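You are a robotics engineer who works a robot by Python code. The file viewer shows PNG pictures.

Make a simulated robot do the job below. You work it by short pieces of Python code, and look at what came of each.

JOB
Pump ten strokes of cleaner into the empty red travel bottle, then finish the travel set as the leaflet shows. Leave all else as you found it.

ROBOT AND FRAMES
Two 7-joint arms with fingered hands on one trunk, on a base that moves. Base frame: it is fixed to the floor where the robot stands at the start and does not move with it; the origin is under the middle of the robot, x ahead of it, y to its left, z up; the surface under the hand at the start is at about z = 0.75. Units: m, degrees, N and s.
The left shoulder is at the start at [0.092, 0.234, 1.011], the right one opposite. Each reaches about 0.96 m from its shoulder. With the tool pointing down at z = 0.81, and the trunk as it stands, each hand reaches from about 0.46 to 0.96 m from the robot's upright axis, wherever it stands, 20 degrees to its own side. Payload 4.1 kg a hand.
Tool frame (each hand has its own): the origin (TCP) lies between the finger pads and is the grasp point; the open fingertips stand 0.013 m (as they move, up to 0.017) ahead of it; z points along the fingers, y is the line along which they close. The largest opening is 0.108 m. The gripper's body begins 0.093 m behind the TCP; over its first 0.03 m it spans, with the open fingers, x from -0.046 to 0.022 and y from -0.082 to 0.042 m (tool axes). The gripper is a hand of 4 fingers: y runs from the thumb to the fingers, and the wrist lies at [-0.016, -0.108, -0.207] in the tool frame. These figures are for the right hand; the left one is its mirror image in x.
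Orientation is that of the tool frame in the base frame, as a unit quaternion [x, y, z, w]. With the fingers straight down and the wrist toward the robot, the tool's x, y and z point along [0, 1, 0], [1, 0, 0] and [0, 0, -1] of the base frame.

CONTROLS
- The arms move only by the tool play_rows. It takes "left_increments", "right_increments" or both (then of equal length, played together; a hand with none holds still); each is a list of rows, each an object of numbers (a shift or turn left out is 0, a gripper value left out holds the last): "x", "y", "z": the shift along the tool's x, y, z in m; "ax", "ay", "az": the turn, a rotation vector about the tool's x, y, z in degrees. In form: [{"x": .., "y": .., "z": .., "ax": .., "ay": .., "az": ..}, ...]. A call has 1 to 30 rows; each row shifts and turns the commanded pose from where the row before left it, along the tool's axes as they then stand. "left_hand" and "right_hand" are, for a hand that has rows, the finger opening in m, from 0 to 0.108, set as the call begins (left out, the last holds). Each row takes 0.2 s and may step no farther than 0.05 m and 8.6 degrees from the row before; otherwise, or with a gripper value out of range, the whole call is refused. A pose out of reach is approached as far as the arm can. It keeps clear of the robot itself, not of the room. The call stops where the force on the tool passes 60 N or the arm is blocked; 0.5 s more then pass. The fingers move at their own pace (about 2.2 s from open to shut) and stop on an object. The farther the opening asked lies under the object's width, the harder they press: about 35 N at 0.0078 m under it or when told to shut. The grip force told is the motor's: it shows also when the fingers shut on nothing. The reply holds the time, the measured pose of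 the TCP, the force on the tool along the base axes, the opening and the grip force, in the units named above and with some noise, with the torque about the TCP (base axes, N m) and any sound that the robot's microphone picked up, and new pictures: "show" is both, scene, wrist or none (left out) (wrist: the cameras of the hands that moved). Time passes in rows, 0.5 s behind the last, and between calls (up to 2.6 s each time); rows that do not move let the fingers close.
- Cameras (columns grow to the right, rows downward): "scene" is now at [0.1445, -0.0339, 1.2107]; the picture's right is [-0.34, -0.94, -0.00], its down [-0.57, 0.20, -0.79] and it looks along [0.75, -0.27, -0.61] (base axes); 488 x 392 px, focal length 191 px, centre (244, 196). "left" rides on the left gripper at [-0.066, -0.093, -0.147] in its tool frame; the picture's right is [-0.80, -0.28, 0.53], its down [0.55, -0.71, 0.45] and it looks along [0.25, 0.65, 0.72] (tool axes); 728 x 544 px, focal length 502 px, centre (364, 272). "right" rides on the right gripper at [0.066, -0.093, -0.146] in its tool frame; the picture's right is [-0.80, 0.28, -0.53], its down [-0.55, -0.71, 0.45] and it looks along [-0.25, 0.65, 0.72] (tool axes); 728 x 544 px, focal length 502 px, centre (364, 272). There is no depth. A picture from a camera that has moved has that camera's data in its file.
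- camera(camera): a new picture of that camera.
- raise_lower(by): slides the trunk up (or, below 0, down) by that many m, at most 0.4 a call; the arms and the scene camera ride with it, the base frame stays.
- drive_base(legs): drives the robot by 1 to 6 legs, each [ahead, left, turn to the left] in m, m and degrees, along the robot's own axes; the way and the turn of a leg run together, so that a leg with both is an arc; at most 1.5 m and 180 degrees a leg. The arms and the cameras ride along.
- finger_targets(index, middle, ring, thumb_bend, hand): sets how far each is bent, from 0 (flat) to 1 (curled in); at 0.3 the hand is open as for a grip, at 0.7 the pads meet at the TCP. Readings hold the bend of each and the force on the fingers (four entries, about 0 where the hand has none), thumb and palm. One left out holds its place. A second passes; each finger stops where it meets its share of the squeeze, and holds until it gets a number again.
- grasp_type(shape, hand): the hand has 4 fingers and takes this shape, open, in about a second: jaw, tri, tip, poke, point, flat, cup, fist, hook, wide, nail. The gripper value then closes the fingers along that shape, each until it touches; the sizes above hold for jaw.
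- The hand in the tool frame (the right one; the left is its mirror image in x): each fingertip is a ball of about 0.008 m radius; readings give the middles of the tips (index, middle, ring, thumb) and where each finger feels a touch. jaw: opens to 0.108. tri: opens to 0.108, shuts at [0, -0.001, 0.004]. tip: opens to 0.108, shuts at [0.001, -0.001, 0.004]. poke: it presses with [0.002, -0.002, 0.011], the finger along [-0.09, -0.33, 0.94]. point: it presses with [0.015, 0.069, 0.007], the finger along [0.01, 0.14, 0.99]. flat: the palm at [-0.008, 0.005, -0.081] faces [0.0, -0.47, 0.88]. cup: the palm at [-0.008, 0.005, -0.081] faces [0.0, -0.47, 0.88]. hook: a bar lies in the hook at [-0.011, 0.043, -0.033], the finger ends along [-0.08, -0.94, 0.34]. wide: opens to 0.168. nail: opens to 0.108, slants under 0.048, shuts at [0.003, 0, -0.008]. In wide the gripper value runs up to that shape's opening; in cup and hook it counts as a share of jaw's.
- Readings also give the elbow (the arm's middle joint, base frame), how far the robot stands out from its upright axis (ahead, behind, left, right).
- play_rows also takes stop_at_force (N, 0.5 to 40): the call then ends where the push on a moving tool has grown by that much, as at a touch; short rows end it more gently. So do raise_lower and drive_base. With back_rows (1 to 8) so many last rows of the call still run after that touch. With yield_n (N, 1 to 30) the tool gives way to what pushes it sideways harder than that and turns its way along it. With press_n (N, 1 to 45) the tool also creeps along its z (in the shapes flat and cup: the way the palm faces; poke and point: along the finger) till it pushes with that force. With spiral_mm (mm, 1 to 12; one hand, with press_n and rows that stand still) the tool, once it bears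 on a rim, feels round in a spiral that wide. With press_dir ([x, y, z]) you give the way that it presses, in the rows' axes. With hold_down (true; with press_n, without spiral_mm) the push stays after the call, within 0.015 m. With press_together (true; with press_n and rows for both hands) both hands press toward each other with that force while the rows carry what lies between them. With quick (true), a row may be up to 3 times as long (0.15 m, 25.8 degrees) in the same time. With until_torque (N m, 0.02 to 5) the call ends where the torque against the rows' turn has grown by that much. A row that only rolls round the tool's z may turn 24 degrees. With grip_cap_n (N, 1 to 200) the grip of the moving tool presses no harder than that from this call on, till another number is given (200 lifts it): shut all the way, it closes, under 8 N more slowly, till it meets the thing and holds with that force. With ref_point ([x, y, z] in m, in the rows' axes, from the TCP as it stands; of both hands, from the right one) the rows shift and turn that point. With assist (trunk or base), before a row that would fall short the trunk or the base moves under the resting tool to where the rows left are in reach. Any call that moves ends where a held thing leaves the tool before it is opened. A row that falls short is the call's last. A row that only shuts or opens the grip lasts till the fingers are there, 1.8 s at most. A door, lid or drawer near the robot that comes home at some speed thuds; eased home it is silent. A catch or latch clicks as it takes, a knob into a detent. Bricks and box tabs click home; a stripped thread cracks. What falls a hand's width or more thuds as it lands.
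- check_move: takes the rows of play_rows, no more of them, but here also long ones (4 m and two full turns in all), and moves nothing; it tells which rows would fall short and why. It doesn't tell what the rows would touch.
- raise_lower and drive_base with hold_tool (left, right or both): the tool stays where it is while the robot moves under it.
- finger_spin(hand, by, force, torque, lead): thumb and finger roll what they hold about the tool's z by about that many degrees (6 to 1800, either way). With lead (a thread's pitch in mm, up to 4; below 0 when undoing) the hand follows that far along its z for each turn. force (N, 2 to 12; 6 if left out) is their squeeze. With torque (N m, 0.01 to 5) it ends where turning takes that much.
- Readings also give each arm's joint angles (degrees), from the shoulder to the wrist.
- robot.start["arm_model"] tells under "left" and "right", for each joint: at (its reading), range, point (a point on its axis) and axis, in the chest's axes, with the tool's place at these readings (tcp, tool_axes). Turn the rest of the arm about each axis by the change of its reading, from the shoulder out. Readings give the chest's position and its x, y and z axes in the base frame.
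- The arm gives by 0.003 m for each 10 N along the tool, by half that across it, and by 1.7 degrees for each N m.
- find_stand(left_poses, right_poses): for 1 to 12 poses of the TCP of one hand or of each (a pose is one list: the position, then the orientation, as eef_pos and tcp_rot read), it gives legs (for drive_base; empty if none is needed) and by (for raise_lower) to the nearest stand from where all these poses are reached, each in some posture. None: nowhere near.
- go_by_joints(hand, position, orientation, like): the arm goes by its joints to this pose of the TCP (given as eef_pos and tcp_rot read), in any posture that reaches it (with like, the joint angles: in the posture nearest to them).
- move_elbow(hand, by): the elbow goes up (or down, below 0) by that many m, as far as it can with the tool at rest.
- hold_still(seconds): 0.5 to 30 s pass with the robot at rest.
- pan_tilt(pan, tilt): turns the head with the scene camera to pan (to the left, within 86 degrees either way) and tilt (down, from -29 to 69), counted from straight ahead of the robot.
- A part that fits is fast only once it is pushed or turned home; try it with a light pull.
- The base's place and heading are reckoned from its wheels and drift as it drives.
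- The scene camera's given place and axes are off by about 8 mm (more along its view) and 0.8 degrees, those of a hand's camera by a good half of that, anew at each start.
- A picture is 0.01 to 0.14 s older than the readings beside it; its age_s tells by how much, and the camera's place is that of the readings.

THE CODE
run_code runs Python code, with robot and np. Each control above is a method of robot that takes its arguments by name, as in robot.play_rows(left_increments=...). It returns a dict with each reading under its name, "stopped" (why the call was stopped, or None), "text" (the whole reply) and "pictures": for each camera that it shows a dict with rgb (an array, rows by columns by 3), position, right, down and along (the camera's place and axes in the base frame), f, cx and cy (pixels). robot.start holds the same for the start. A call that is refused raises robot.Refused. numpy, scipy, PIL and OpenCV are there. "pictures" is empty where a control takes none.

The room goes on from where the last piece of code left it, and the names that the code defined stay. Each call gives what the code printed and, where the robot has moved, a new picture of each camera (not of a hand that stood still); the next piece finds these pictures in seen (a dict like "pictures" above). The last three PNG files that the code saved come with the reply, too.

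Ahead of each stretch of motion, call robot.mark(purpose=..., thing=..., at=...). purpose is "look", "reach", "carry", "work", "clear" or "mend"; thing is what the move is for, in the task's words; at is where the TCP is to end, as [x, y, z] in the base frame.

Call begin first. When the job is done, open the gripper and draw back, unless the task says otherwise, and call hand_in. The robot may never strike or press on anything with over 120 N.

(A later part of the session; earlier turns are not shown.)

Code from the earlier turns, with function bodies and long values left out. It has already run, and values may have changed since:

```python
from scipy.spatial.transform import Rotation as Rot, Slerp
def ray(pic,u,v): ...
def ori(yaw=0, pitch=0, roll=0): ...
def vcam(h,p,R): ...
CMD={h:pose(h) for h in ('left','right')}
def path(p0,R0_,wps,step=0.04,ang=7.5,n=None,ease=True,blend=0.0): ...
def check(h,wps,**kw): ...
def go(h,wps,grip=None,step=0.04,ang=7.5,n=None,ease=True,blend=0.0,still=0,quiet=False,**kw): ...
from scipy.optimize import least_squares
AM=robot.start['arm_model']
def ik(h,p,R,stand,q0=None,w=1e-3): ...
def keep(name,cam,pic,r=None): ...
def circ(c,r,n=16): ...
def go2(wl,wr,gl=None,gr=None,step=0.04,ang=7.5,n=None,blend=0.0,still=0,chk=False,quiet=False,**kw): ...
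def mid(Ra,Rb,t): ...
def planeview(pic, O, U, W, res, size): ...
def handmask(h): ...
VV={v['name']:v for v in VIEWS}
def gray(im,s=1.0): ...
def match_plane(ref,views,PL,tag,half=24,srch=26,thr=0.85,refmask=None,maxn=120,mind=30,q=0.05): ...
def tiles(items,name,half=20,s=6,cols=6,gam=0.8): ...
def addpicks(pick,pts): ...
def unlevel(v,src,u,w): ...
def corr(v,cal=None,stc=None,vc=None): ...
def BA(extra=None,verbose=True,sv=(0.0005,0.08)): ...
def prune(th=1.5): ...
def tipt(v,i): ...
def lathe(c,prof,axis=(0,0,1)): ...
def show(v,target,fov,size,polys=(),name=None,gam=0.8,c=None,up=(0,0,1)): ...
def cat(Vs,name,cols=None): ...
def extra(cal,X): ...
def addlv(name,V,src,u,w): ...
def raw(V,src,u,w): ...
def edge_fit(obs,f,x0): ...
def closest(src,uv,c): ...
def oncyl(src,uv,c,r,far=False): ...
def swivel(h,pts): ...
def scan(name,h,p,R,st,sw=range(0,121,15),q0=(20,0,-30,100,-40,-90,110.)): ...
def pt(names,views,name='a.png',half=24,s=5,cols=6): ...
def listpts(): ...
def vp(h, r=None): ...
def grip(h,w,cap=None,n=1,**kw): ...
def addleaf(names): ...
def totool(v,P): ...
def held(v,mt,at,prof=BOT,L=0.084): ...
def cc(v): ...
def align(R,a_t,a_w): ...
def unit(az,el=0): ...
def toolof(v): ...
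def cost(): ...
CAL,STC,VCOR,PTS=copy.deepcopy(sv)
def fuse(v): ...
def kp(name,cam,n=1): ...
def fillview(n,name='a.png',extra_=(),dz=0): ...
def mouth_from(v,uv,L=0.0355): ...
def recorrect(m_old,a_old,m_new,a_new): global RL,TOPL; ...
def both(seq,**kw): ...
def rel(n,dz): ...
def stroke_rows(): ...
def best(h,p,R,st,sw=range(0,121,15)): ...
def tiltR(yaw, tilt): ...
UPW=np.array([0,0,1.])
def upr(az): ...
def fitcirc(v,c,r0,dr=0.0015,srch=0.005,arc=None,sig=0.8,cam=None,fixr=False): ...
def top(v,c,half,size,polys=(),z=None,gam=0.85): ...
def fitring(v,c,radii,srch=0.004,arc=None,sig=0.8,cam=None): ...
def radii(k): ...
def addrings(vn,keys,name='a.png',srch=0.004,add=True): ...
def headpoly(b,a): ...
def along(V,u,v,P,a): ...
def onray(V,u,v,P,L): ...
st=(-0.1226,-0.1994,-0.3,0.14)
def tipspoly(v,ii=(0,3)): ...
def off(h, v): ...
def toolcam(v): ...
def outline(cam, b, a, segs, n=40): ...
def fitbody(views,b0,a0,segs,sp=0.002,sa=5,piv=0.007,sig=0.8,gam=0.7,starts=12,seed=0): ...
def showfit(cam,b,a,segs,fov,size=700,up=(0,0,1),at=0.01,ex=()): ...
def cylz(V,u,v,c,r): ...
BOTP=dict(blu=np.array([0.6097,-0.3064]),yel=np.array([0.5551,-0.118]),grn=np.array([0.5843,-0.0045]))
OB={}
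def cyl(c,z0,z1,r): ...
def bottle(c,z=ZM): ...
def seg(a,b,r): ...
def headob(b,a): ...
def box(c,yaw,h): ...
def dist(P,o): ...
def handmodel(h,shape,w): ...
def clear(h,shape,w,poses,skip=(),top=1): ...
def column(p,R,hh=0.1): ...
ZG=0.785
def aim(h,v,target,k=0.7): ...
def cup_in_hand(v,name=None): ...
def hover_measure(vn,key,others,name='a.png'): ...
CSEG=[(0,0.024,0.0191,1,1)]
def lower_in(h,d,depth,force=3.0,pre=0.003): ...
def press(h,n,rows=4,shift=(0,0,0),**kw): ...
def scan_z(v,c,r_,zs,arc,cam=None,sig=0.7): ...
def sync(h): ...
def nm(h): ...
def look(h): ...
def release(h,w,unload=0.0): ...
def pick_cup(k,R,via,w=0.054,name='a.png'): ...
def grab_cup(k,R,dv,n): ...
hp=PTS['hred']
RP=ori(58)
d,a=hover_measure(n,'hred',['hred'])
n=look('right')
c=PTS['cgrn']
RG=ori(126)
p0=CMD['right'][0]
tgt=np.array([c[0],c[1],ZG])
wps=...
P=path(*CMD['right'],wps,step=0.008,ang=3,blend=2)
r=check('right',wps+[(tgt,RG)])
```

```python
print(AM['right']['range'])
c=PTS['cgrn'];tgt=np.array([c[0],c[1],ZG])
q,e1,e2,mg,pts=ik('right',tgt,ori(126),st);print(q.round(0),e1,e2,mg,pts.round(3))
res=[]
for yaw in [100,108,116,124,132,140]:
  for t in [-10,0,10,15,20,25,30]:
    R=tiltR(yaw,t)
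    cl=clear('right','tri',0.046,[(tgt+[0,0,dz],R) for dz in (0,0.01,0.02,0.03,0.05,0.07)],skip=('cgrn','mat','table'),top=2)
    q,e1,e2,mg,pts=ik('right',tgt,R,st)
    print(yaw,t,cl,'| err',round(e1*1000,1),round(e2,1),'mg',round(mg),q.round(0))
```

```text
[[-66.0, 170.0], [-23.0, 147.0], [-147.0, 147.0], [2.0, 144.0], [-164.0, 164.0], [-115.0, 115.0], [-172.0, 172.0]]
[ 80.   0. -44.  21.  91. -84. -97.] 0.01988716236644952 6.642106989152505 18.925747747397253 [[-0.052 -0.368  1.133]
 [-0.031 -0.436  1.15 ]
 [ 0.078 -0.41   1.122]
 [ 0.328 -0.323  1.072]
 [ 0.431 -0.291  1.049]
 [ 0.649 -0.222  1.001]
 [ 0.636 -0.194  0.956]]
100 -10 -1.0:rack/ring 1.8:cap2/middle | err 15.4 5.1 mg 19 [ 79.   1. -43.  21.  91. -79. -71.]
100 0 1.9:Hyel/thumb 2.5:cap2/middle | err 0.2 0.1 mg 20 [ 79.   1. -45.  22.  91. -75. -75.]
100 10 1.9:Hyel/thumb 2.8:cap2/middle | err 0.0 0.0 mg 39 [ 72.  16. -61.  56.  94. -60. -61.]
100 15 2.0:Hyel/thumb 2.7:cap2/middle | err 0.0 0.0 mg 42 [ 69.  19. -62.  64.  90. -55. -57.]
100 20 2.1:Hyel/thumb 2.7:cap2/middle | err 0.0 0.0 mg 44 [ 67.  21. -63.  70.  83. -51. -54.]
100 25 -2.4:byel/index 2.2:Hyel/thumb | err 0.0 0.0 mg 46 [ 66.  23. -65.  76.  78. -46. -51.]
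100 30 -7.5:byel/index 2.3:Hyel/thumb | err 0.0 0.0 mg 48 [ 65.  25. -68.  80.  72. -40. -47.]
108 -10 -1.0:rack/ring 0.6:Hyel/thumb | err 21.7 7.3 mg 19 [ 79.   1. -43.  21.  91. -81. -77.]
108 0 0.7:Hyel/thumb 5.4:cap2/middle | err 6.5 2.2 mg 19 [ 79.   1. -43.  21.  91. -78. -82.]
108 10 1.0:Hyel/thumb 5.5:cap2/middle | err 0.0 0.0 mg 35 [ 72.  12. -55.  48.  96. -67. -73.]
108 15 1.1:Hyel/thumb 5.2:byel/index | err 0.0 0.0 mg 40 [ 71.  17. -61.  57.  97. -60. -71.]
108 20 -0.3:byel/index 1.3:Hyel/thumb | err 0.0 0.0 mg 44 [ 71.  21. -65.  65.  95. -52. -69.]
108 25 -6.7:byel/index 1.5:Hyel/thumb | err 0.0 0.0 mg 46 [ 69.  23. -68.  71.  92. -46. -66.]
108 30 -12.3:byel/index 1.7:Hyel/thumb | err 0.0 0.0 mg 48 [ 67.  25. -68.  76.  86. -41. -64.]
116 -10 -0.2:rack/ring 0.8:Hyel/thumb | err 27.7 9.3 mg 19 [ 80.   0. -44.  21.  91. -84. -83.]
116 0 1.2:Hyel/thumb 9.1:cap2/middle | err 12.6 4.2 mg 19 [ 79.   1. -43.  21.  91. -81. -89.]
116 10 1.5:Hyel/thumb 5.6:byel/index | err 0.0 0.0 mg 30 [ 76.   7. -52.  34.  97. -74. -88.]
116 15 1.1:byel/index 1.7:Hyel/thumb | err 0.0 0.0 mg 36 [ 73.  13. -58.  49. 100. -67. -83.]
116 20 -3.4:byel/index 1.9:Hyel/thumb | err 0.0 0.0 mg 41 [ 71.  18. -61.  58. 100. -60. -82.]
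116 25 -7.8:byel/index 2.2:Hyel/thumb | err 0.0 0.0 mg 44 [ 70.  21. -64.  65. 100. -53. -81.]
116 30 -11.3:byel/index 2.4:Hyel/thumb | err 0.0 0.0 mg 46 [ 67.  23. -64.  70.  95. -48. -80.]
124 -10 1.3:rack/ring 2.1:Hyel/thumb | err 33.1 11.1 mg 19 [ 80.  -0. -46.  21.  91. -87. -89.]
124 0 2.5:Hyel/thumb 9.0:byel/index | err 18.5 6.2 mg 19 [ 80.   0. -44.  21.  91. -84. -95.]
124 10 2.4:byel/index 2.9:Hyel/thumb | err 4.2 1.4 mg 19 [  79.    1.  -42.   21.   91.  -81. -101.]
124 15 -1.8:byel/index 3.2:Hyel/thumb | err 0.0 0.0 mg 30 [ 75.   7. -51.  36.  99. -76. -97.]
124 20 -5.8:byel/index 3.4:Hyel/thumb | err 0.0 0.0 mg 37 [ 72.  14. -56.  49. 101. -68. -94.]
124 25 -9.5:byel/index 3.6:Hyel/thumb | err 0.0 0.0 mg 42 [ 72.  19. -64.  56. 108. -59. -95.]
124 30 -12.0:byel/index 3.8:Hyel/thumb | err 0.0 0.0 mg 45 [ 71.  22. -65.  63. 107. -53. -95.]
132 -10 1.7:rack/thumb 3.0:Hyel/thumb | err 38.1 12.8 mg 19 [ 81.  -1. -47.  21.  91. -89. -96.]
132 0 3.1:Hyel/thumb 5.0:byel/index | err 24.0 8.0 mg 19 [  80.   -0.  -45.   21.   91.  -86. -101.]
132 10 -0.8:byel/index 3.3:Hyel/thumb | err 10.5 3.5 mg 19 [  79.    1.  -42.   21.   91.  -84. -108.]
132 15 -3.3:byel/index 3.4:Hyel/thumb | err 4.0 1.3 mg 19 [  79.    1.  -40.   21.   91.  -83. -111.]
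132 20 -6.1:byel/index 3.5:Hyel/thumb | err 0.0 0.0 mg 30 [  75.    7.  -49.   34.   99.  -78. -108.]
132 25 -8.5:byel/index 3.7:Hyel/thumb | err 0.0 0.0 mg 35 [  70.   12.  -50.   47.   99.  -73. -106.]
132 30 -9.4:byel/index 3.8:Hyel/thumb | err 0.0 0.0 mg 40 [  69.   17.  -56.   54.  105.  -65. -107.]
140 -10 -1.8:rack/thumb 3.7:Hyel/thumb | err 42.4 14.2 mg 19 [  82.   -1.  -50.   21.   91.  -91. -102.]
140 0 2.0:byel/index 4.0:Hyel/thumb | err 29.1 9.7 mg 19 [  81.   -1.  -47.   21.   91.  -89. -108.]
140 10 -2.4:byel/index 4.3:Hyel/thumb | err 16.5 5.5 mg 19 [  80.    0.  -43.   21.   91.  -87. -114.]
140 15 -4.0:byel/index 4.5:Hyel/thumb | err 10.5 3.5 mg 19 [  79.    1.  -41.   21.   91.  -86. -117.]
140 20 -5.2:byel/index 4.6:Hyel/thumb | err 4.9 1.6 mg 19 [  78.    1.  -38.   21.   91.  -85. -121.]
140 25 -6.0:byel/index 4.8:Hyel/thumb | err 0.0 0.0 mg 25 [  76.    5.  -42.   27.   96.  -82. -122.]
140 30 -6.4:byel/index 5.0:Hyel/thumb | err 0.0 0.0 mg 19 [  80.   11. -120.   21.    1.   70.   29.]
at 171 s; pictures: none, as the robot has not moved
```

```python
RG=tiltR(115,9)
wps=[(p0+[0.002,0,0.035],RP),(np.array([0.50,-0.085,0.872]),ori(85)),(np.array([c[0]-0.002,c[1],0.872]),RG),(tgt+[0,0,0.03],RG)]
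P=path(*CMD['right'],wps+[(tgt,RG)],step=0.008,ang=3,blend=2)
print(clear('right','tri',0.043,P[4:],skip=('cgrn',),top=5))
r=check('right',wps+[(tgt,RG)])
if 'every row' in r['text']:
    robot.mark(purpose='clear',thing='red cup',at=(p0+[0,0,0.035]).tolist())
    release('right',0.046,0.0005)
    robot.mark(purpose='reach',thing='green cup',at=tgt.tolist())
    r=go('right',wps,blend=0.6,still=1);n=look('right')
    cf,s=fitring(VV[n],np.r_[c[:2],0.784],[.0191,.0168],0.004);print('cup seen at',((cf-c)*1000).round(1),s)
    cat([show(VV[n],c,50,800,[circ(cf,.0191,36)])],'a.png')
```

```text
2.4:Hyel/thumb 7.1:byel/index 9.1:cap2/middle 11.6:mat/index 15.9:rack/ring
12 every row is in reach
right fingertips at the last pose, as now bent (base frame): [[0.599, -0.115, 0.779], [0.617, -0.108, 0.782], [0.632, -0.129, 0.859], [0.629, -0.154, 0.782]]
right p [ 0.6168 -0.1333  0.8141] z [ 0.139  0.064 -0.988] y [-0.423  0.906 -0.001] F [-0.6, 0.0, 0.1] T [0.0, -0.01, -0.02] w 0.0459 g 0.1 ff [0.1, 0.0, 0.0, 0.0, 0.0, 0.1] J [76.7, 12.1, -55.2, 43.9, 101.0, -74.5, -80.2]
   left_touch : [[-0.0068, 0.013, 0.0025], [0.0064, 0.0137, 0.0059], None, [0.0007, -0.0157, 0.0033]]
   right joints allow a turn about the tool's z of : [200.0, 0.0]
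   err mm [ 0.1 -2.6 -0.9] deg [-0.15  0.15  0.03]
cup seen at [ 0.4 -1.1  1.5] 3.901357749285687
at 176 s; pictures: scene, right, a.png
```

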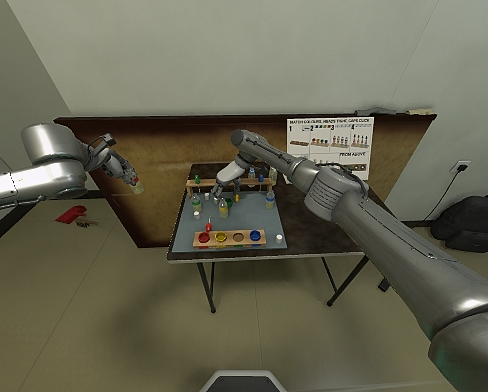

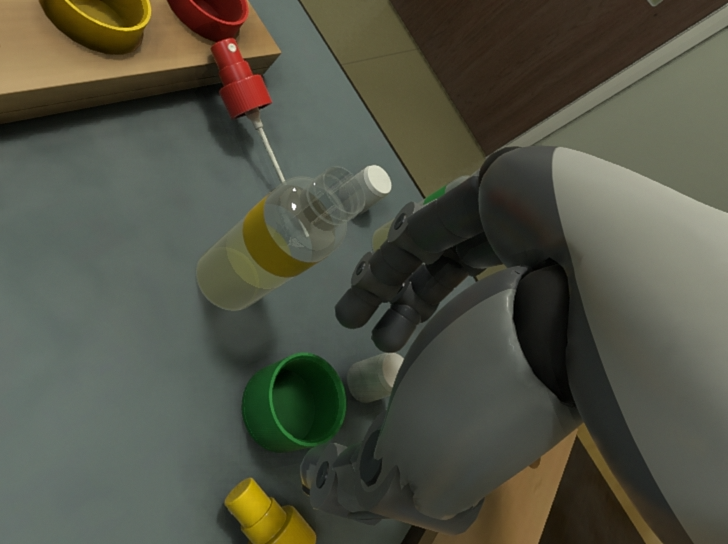

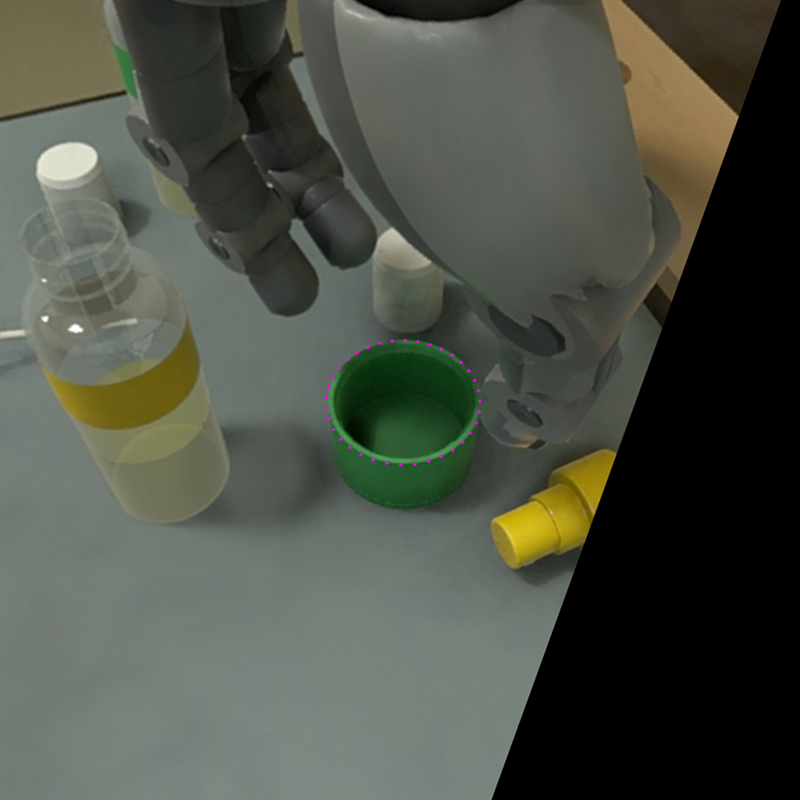

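```python
t2=np.array([cf[0],cf[1],0.7857])+RG.apply([0,0.0018,0])-np.array([0.0005,0.0002,0]);p,_=VV[n]['tool']
r=go('right',[(CMD['right'][0]+t2-p,RG)],step=0.012,quiet=True,grip=0.043)
r=grip('right',0.0,cap=8,n=2)
hp=PTS['hgrn'];p0=CMD['right'][0];RP=tiltR(25,9)
hov=np.array([hp[0],hp[1],0.811])
wps=[(p0+[0.0,0.0,0.035],RG),(p0+[-0.008,-0.035,0.062],tiltR(105,9)),(np.array([0.53,-0.195,0.85]),tiltR(60,9)),(np.array([hp[0]+0.008,hp[1],0.836]),RP),(hov,RP)]
P=path(*CMD['right'],wps,step=0.008,ang=3,blend=2)
print(clear('right','tri',0.04,P[2:],skip=('cgrn',),top=4))
print(min(np.linalg.norm(p[:2]-BOTP['yel'][:2]) for p,R in P)-0.035)
check('right',wps)
```

```text
right p [ 0.6156 -0.1312  0.7868] z [ 0.139  0.064 -0.988] y [-0.423  0.906 -0.001] F [0.9, 0.0, 1.7] T [0.01, -0.01, 0.02] w 0.0314 g 5.5 ff [2.0, 0.9, 0.1, 0.0, 3.7, 0.0] J [75.8, 9.2, -54.7, 38.6, 100.1, -73.9, -84.1]
   left_mean force : [0.03, -0.46, -0.39]
   left_touch : [[-0.0065, 0.0129, 0.0031], [0.0075, 0.0142, 0.0052], None, [0.0008, -0.0164, 0.0029]]
   right_mean force : [0.06, -0.1, 0.15]
   right_touch : [[0.0068, 0.0174, 0.0049], [-0.0076, 0.0171, 0.0048], None, [-0.0007, -0.0176, 0.0031]]
   right joints allow a turn about the tool's z of : [190.0, 0.0]
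   tips [[0.0099, 0.0227, 0.0043], [-0.0103, 0.0229, 0.0041], [-0.0267, -0.0087, -0.0634], [-0.0022, -0.0246, 0.0029]]
11.8:byel/index 17.2:cap2/middle 17.9:rack/ring 18.6:holder/index
0.02668591693860147
15 every row is in reach
right fingertips at the last pose, as now bent (base frame): [[0.452, -0.162, 0.805], [0.46, -0.18, 0.809], [0.435, -0.199, 0.878], [0.413, -0.193, 0.809]]
at 179 s; pictures: scene, right
```

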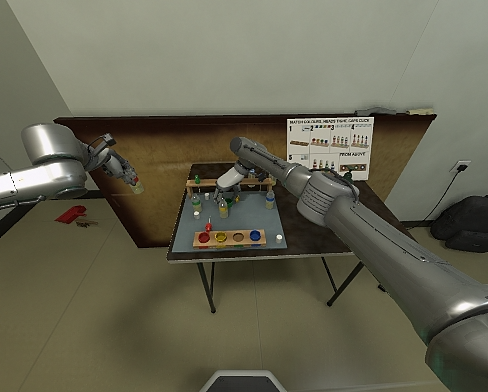

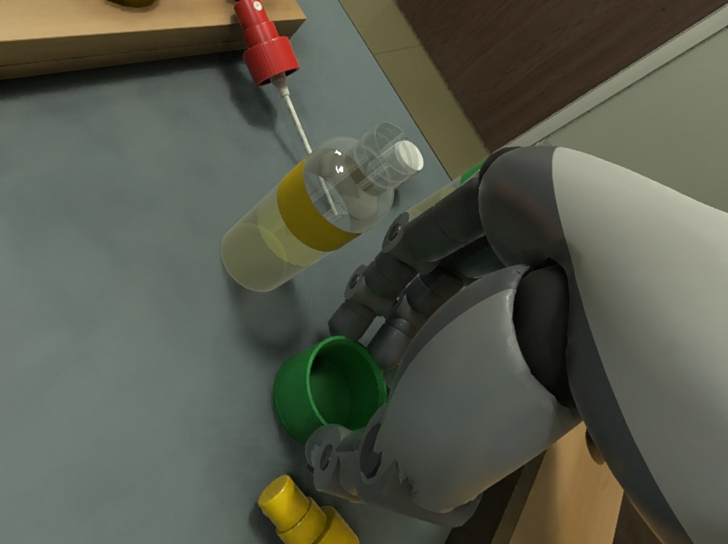

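```python
robot.mark(purpose='carry',thing='green cup',at=[hp[0],hp[1],0.793])
r=go('right',wps,blend=0.6,still=1)
n=look('right')
v=VV[n];cam=corr(v,vc=np.zeros(6));p,R=v['tool']
cfs=[fitring(v,PTS['hgrn'],[.0198],0.004,cam=cam)]
for k in ['hyel','hred']:
    cc=np.r_[PTS[k][:2],0.792];f_,s=fitring(v,cc,[.0191,.0168],0.004,cam=cam);print(k,((f_-cc)*1000).round(1),s)
print(((cfs[0][0]-PTS['hgrn'])*1000).round(1),cfs[0][1])
b,a=fitbody([cam],p+R.apply([0,0,0.003])-[0,0,0.022],UPW,CSEG,sp=[0.0015,0.0015,0.0008],sa=4,piv=0.022)
print(b,a,((cfs[0][0]-b)*1000).round(1))
cat([showfit(cam,b,a,CSEG,50,900,at=0,ex=[circ(cfs[0][0],.0198,36)])],'a.png')
```

```text
right p [ 0.4326 -0.1806  0.8108] z [ 0.057 -0.142 -0.988] y [ 0.904  0.428 -0.01 ] F [-0.7, 0.8, -0.5] T [0.0, 0.01, 0.01] w 0.0306 g 8.6 ff [4.3, 3.1, 0.0, 0.1, 7.0, 0.0] J [55.7, 29.0, -71.9, 120.5, 24.3, -91.4, 65.8]
   left_touch : [[-0.0072, 0.0127, 0.0032], [0.0074, 0.0145, 0.0057], None, [0.0015, -0.0153, 0.0033]]
   right_touch : [[0.0071, 0.0175, 0.0046], [-0.007, 0.0155, 0.0052], None, [-0.0018, -0.0188, 0.0033]]
   right joints allow a turn about the tool's z of : [90.0, -240.0]
   err mm [-2.6 -1.3 -0.2] deg [-0.03  0.61  0.35]
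hyel [-0.8  0.6  0. ] 5.778550261054828
hred [-0.4 -1.1  0. ] 4.886208898097463
[ 0.6 -0.1  0. ] 3.7851092261898467
fit [-1.58 -0.07 -0.35  1.29 -5.39] -22.85 [-22.9 -22.8 -22.8 -22.7 -22.6]
[ 0.429  -0.1814  0.7862] [0.0957 0.0129 0.9953] [ 6.8  2.  -7. ]
at 183 s; pictures: scene, right, a.png
```

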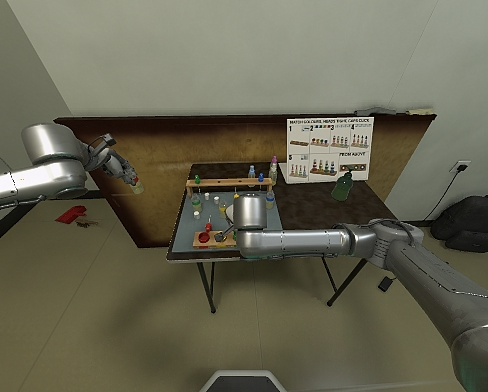

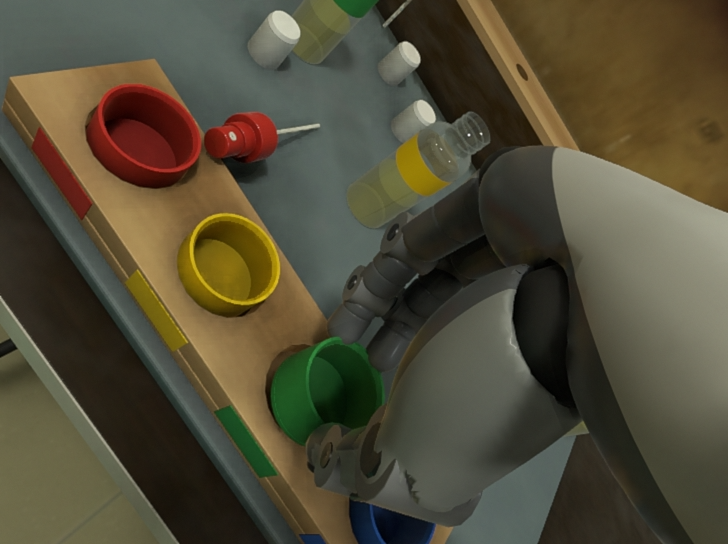

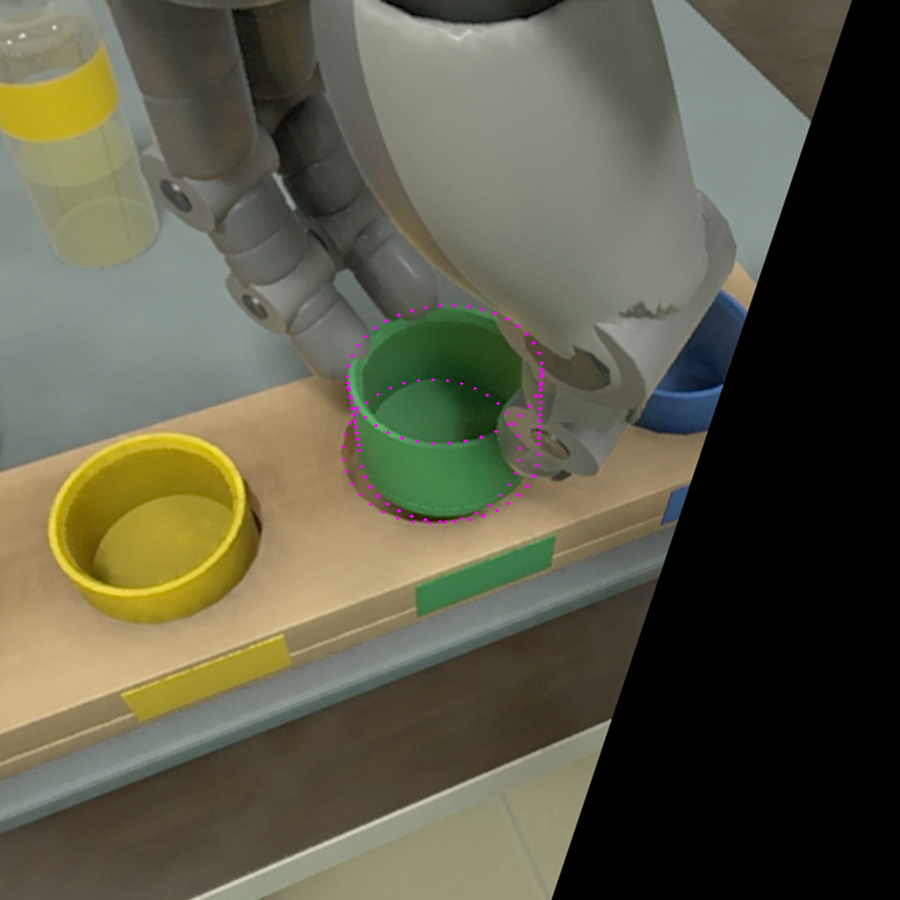

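```python
print(CSEG)
for sd in (1,2):
    b2,a2=fitbody([cam],b,a,CSEG,sp=[0.0012,0.0012,0.001],sa=4,piv=0.022,seed=sd)
    print(b2,a2,R.inv().apply(b2+0.022*a2-p))
cat([showfit(cam,b2,a2,CSEG,20,900,at=0.008,ex=[circ(cfs[0][0],.0198,36)])],'a.png')
```

```text
[(0, 0.024, 0.0191, 1, 1)]
fit [-0.11  0.08 -0.25 -0.18 -1.21] -23.91 [-23.9 -23.9 -23.9 -23.9 -23.9]
[ 0.4285 -0.1812  0.786 ] [0.1164 0.0081 0.9932] [ 0.0008 -0.0015  0.0035]
fit [-0.11  0.08 -0.24 -0.18 -1.21] -23.91 [-23.9 -23.9 -23.9 -23.9 -23.9]
[ 0.4285 -0.1812  0.786 ] [0.1165 0.0081 0.9932] [ 0.0008 -0.0015  0.0035]
at 183 s; pictures: a.png
```

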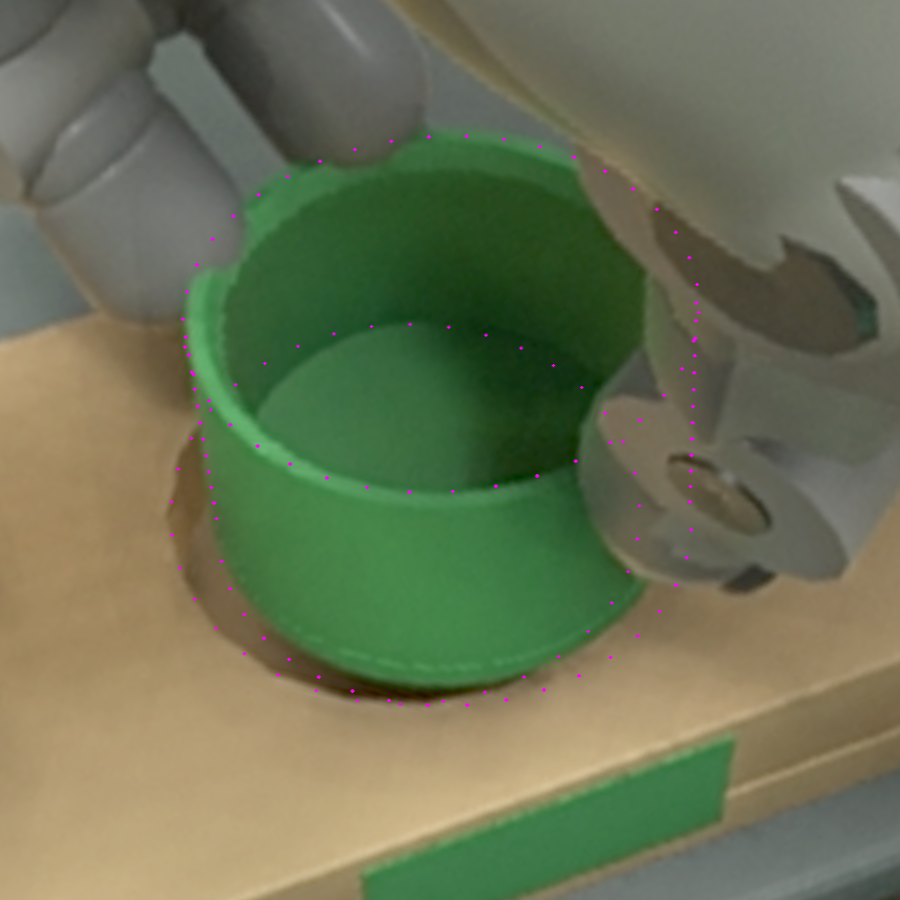

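```python
a3=np.array([0.085,0.012,0.996]);a3/=np.linalg.norm(a3);b3=np.array([0.4294,-0.1813,0.7862])
def correct(h,ptool,Rtool,b,a,tg):
    # new commanded pose so that the held point b (axis a) comes to tg, upright
    v=np.cross(a,UPW);s=np.linalg.norm(v);dR=Rot.from_rotvec(v/max(s,1e-9)*np.arctan2(s,a@UPW))
    pn=tg+dR.apply(ptool-b);return CMD[h][0]+(pn-ptool),dR*CMD[h][1]
tg=np.array([0.4352,-0.1793,0.7792])
pn,Rn=correct('right',p,R,b3,a3,tg)
print(pn-CMD['right'][0])
r=go('right',[(pn+[0,0,0.0035],Rn),(pn+[0,0,-0.0135],Rn)],step=0.004,ang=2.5,ease=False,stop_at_force=3.0)
print('sunk',(pn[2]-CMD['right'][0][2])*1000)
n=look('right');cat([show(VV[n],PTS['hgrn'],50,800)],'a.png')
```

```text
[ 0.0036  0.0017 -0.0068]
STOPPED: stopped in row 5 (right hand): the force on the tool changed by as much as was asked; the commanded pose now lies on the row's line, as far along as the tool got
right p [ 0.4371 -0.1778  0.8052] z [ 0.145 -0.128 -0.981] y [0.902 0.425 0.078] F [-0.5, -0.8, 0.3] T [-0.01, -0.01, 0.03] w 0.031 g 7.9 ff [4.4, 3.2, 0.0, 0.0, 7.4, 0.0] J [54.8, 29.0, -75.0, 120.3, 16.8, -89.8, 67.6]
   left_touch : [[-0.0069, 0.0136, 0.0023], [0.0069, 0.0144, 0.0048], None, [0.0001, -0.0164, 0.0026]]
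   right_touch : [[0.0065, 0.0171, 0.0045], [-0.0063, 0.0158, 0.0046], None, [-0.0007, -0.0191, 0.0049]]
   right joints allow a turn about the tool's z of : [40.0, -250.0]
   stopped in row 5 (right hand) : the force on the tool changed by as much as was asked; the commanded pose now lies on the row's line, as far along as the tool got
   err mm [-1.8 -0.2 14.5] deg [0.08 0.32 0.21]
sunk -1.0187252979879657
at 185 s; pictures: scene, right, a.png
```

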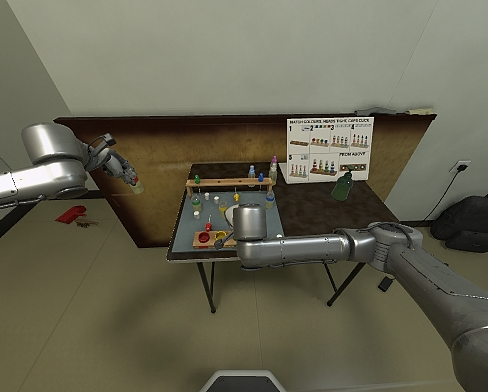

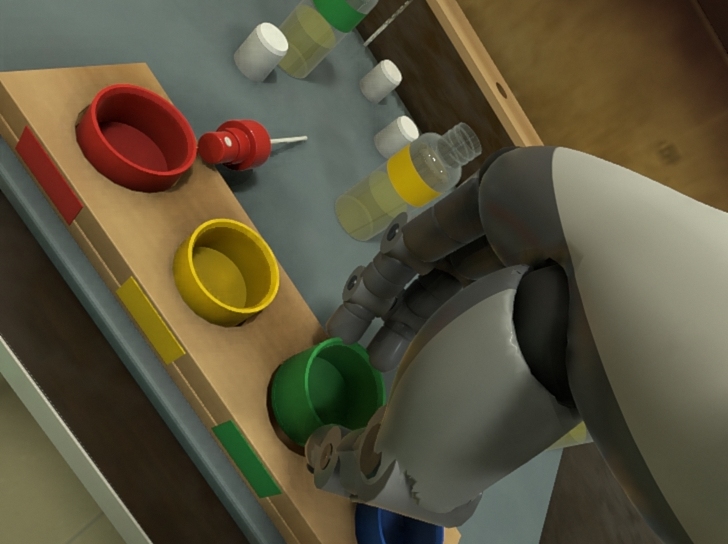

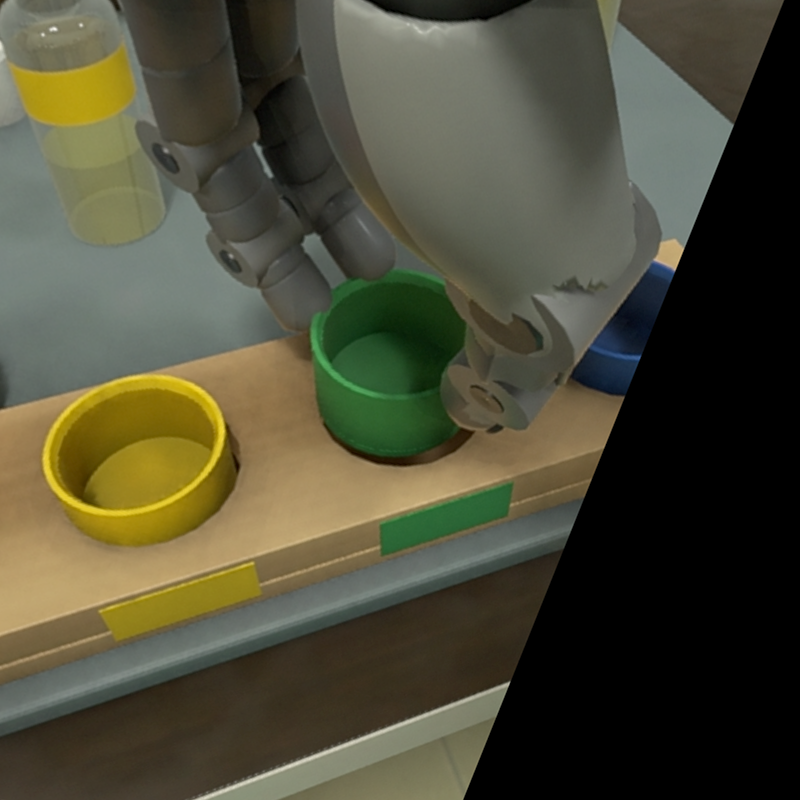

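```python
v=VV[n];cam=corr(v,vc=np.zeros(6));p,R=v['tool']
ds=[]
for k in ['hyel','hred']:
    cc=np.r_[PTS[k][:2],0.792];f_,s=fitring(v,cc,[.0191,.0168],0.004,cam=cam);print(k,((f_-cc)*1000).round(1),s)
pk,s=fitring(v,PTS['hgrn'],[.0198],0.003,cam=cam,arc=(140,230));print(((pk-PTS['hgrn'])*1000).round(1),s)
b,a=fitbody([cam],np.array([p[0],p[1],0.7795]),UPW,CSEG,sp=[0.0015,0.0015,0.0006],sa=2.5,piv=0.002)
print(p,b,a,((pk-b)*1000).round(1))
V1=showfit(cam,b,a,CSEG,22,800,at=0.008,ex=[circ(pk,.0198,36)]);V2=show(None,b+a*0.008,22,800,c=cam,gam=0.65);cat([V1,V2],'a.png')
```

```text
hyel [-1.6  0.8  0. ] 5.639142443314412
hred [-0.8 -1.2  0. ] 4.785764808987991
[-0.2 -0.2  0. ] 7.307010633794056
fit [-2.1  -0.76  0.13  0.13  0.71] -26.96 [-27. -27. -27. -27. -27.]
[ 0.4366 -0.1778  0.8053] [ 0.4345 -0.1786  0.7796] [-0.0121  0.0035  0.9999] [ 0.5 -0.9 -0.5]
at 185 s; pictures: a.png
```

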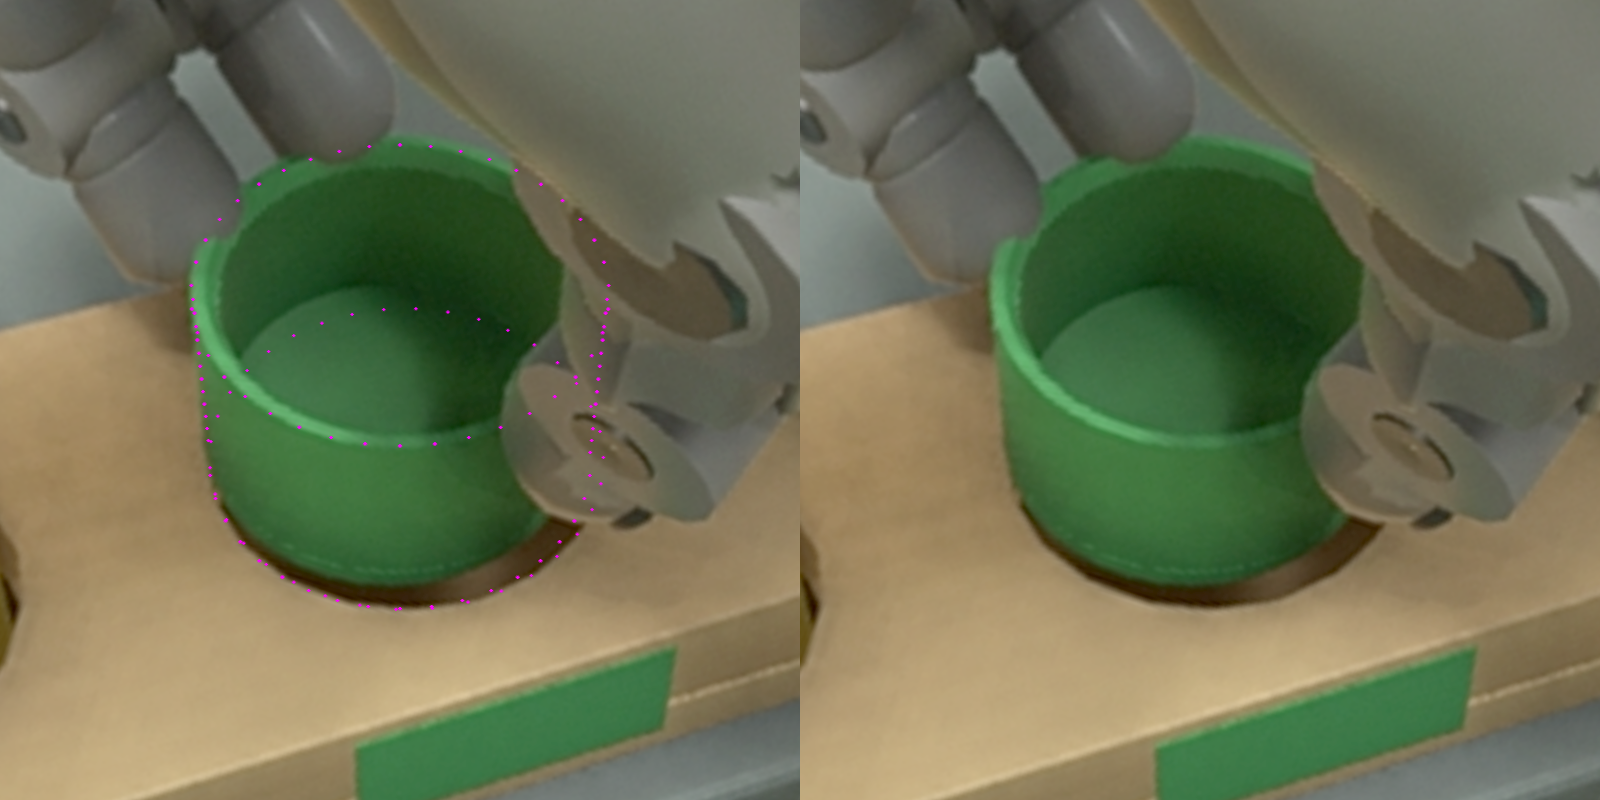

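```python
p0,R0c=CMD['right'];sh=np.array([-0.0019,-0.0012,0])
r=go('right',[(p0+sh+[0,0,0.0003],R0c),(p0+sh+[0,0,-0.0145],R0c)],step=0.003,ease=False,stop_at_force=3.0)
n=look('right');cat([show(VV[n],PTS['hgrn'],40,800)],'a.png')
```

```text
STOPPED: stopped in row 4 (right hand): the force on the tool changed by as much as was asked; the commanded pose now lies on the row's line, as far along as the tool got
right p [ 0.4362 -0.179   0.8053] z [ 0.147 -0.129 -0.981] y [0.902 0.424 0.079] F [-2.0, 0.0, 1.5] T [0.04, -0.04, 0.0] w 0.0309 g 8.0 ff [4.4, 3.2, 0.0, 0.0, 7.4, 0.0] J [54.6, 29.2, -74.9, 120.5, 16.7, -89.7, 67.4]
   left_touch : [[-0.0068, 0.0126, 0.0032], [0.0069, 0.0148, 0.0055], None, [0.0007, -0.0159, 0.003]]
   right_touch : [[0.0066, 0.0172, 0.0052], [-0.0074, 0.0157, 0.004], None, [-0.0012, -0.0195, 0.0046]]
   right joints allow a turn about the tool's z of : [40.0, -250.0]
   stopped in row 4 (right hand) : the force on the tool changed by as much as was asked; the commanded pose now lies on the row's line, as far along as the tool got
   err mm [ 1.   0.  14.6] deg [-0.06 -0.11 -0.06]
at 186 s; pictures: scene, a.png
```

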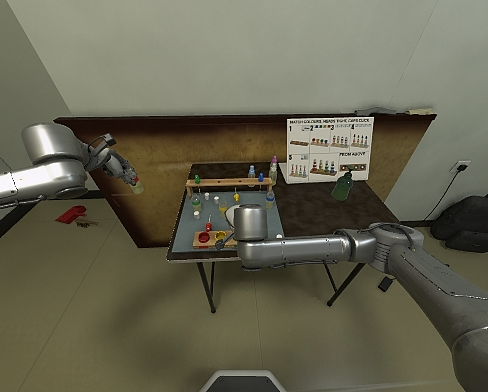

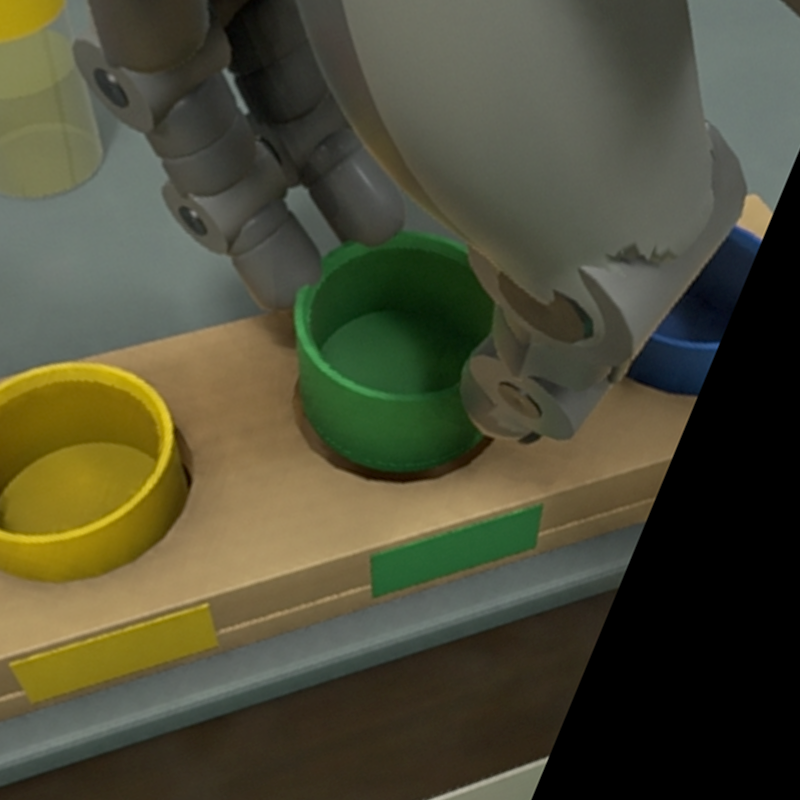

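```python
p0,R0c=CMD['right'];sh=np.array([-0.0018,0.0004,0])
r=go('right',[(p0+sh+[0,0,0.0003],R0c),(p0+sh+[0,0,-0.0145],R0c)],step=0.003,ease=False,stop_at_force=3.5)
n=look('right');cat([show(VV[n],PTS['hgrn'],40,800)],'a.png')
```

```text
STOPPED: stopped in row 4 (right hand): the force on the tool changed by as much as was asked; the commanded pose now lies on the row's line, as far along as the tool got
right p [ 0.4342 -0.1785  0.8036] z [ 0.145 -0.128 -0.981] y [0.902 0.425 0.078] F [-0.2, 0.8, 1.5] T [0.01, -0.01, 0.01] w 0.031 g 7.8 ff [4.5, 3.2, 0.0, 0.1, 6.9, 0.0] J [54.3, 29.0, -75.0, 120.6, 16.3, -89.9, 67.5]
   left_touch : [[-0.007, 0.0134, 0.0023], [0.0077, 0.0143, 0.0044], None, [0.0011, -0.0158, 0.003]]
   right_touch : [[0.0079, 0.0166, 0.0042], [-0.0073, 0.016, 0.0033], None, [-0.0016, -0.0189, 0.0051]]
   right joints allow a turn about the tool's z of : [40.0, -250.0]
   stopped in row 4 (right hand) : the force on the tool changed by as much as was asked; the commanded pose now lies on the row's line, as far along as the tool got
   err mm [-0.8  0.1 12.8] deg [0.06 0.11 0.06]
at 188 s; pictures: scene, a.png
```

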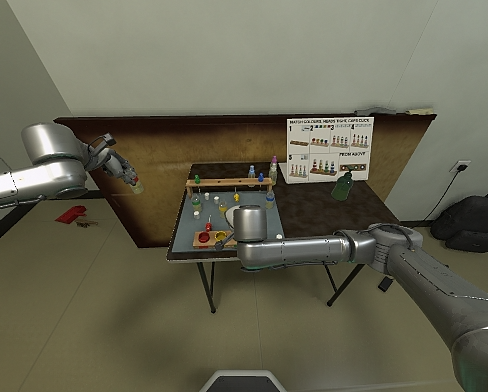

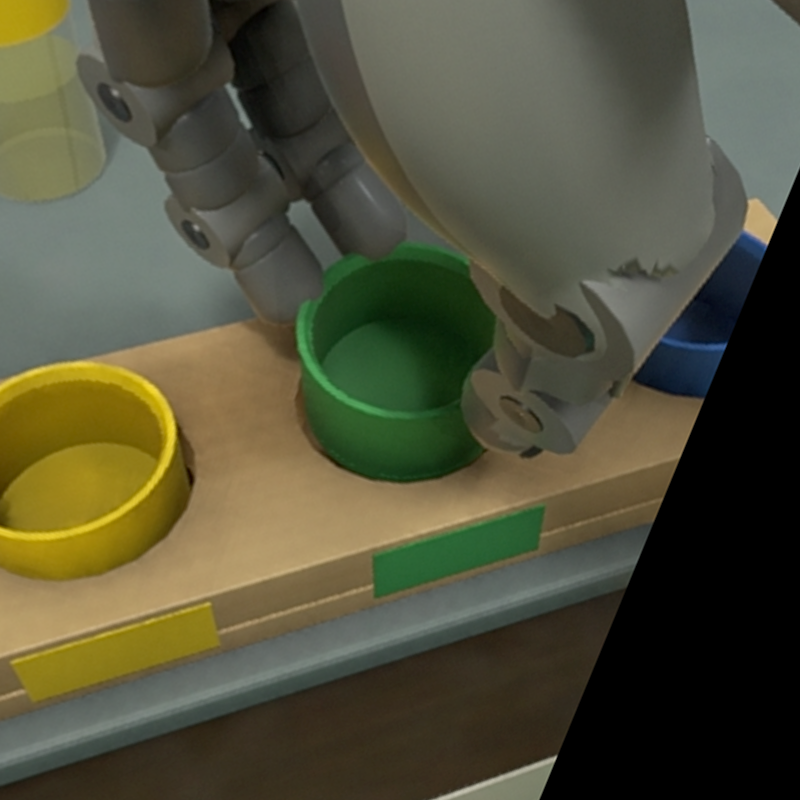

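```python
v=VV[n];cam=corr(v,vc=np.zeros(6));p,R=v['tool']
pk,s=fitring(v,PTS['hgrn'],[.0198],0.002,cam=cam,arc=(90,200));print(((pk-PTS['hgrn'])*1000).round(1),s)
for z in (0.801,0.802,0.803):
    f_,s=fitring(v,np.r_[PTS['hgrn'][:2],z],[.0191,.0168],0.004,cam=cam,arc=(60,200));print(z,((f_-pk)*1000).round(1),s)
V1=show(None,pk+[0,0,0.008],22,800,[circ(pk,.0198,36),circ(np.r_[pk[:2],0.802],.0191,36)],c=cam,gam=0.65);V2=show(None,pk+[0,0,0.008],22,800,c=cam,gam=0.55);cat([V1,V2],'a.png')
```

```text
[ 0.1 -0.4  0. ] 6.983766705253582
0.801 [-4.7  0.  21.8] 4.08338968109663
0.802 [-3.4  2.4 22.8] 3.4702351843063637
0.803 [-4.3  2.5 23.8] 3.455161899523886
at 188 s; pictures: a.png
```

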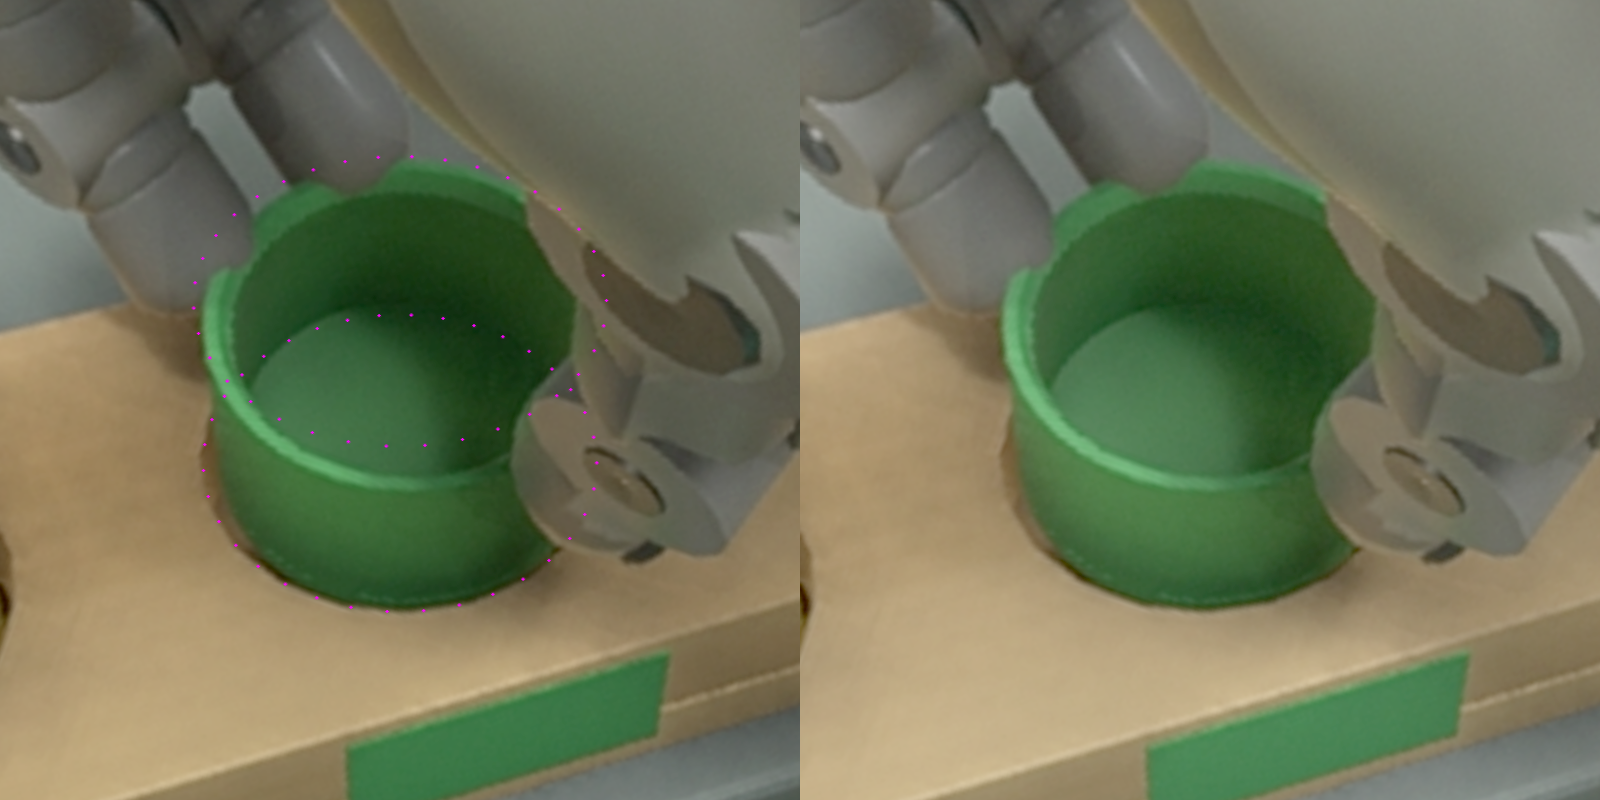

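```python
def fitrim(V,uv,r,c0,a0=UPW,zs=0.001):
    # circle of radius r through picture points uv of view V
    def f(x):
        c=c0+x[:3]*1e-3;a=np.array([x[3],x[4],1.]);a/=np.linalg.norm(a);e=[]
        for u in uv:
            o,dd=ray(V,*u);t=((c-o)@a)/(dd@a);e.append((np.linalg.norm(o+t*dd-c)-r)*1e3/0.15)
        return np.r_[e,x[2]*1e-3/zs]
    s=least_squares(f,np.zeros(5));a=np.array([s.x[3],s.x[4],1.]);return c0+s.x[:3]*1e-3,a/np.linalg.norm(a),s.fun.round(1)
uv=[(205,320),(211,285),(215,375),(250,430),(310,470),(400,490),(470,485),(415,160),(480,170),(520,186),(290,191)]
c_,a_,e=fitrim(V2,uv,0.0191,np.array([0.434,-0.179,0.8015]));print(c_,a_,e,c_-0.024*a_-pk)
b,a=fitbody([cam],c_-0.024*a_,a_,CSEG,sp=[0.0007,0.0007,0.0007],sa=1.5,piv=0.022);print(b,a,b-pk)
cat([showfit(cam,b,a,CSEG,22,800,at=0.008,ex=[circ(pk,.0198,36)])],'a.png')
```

```text
[ 0.4329 -0.18    0.801 ] [-0.1307  0.0342  0.9908] [-0.3 -0.3 -0.4  0.7  0.3 -0.7  0.1  0.3 -0.  -0.5  0.2 -0.5] [ 0.0007 -0.0012 -0.002 ]
fit [ 0.61  0.11 -0.19 -0.23  1.2 ] -24.16 [-24.2 -24.2 -24.2 -24.2 -24.2]
[ 0.4371 -0.1807  0.7771] [-0.1518  0.0329  0.9879] [ 0.0018 -0.0011 -0.0021]
at 188 s; pictures: a.png
```

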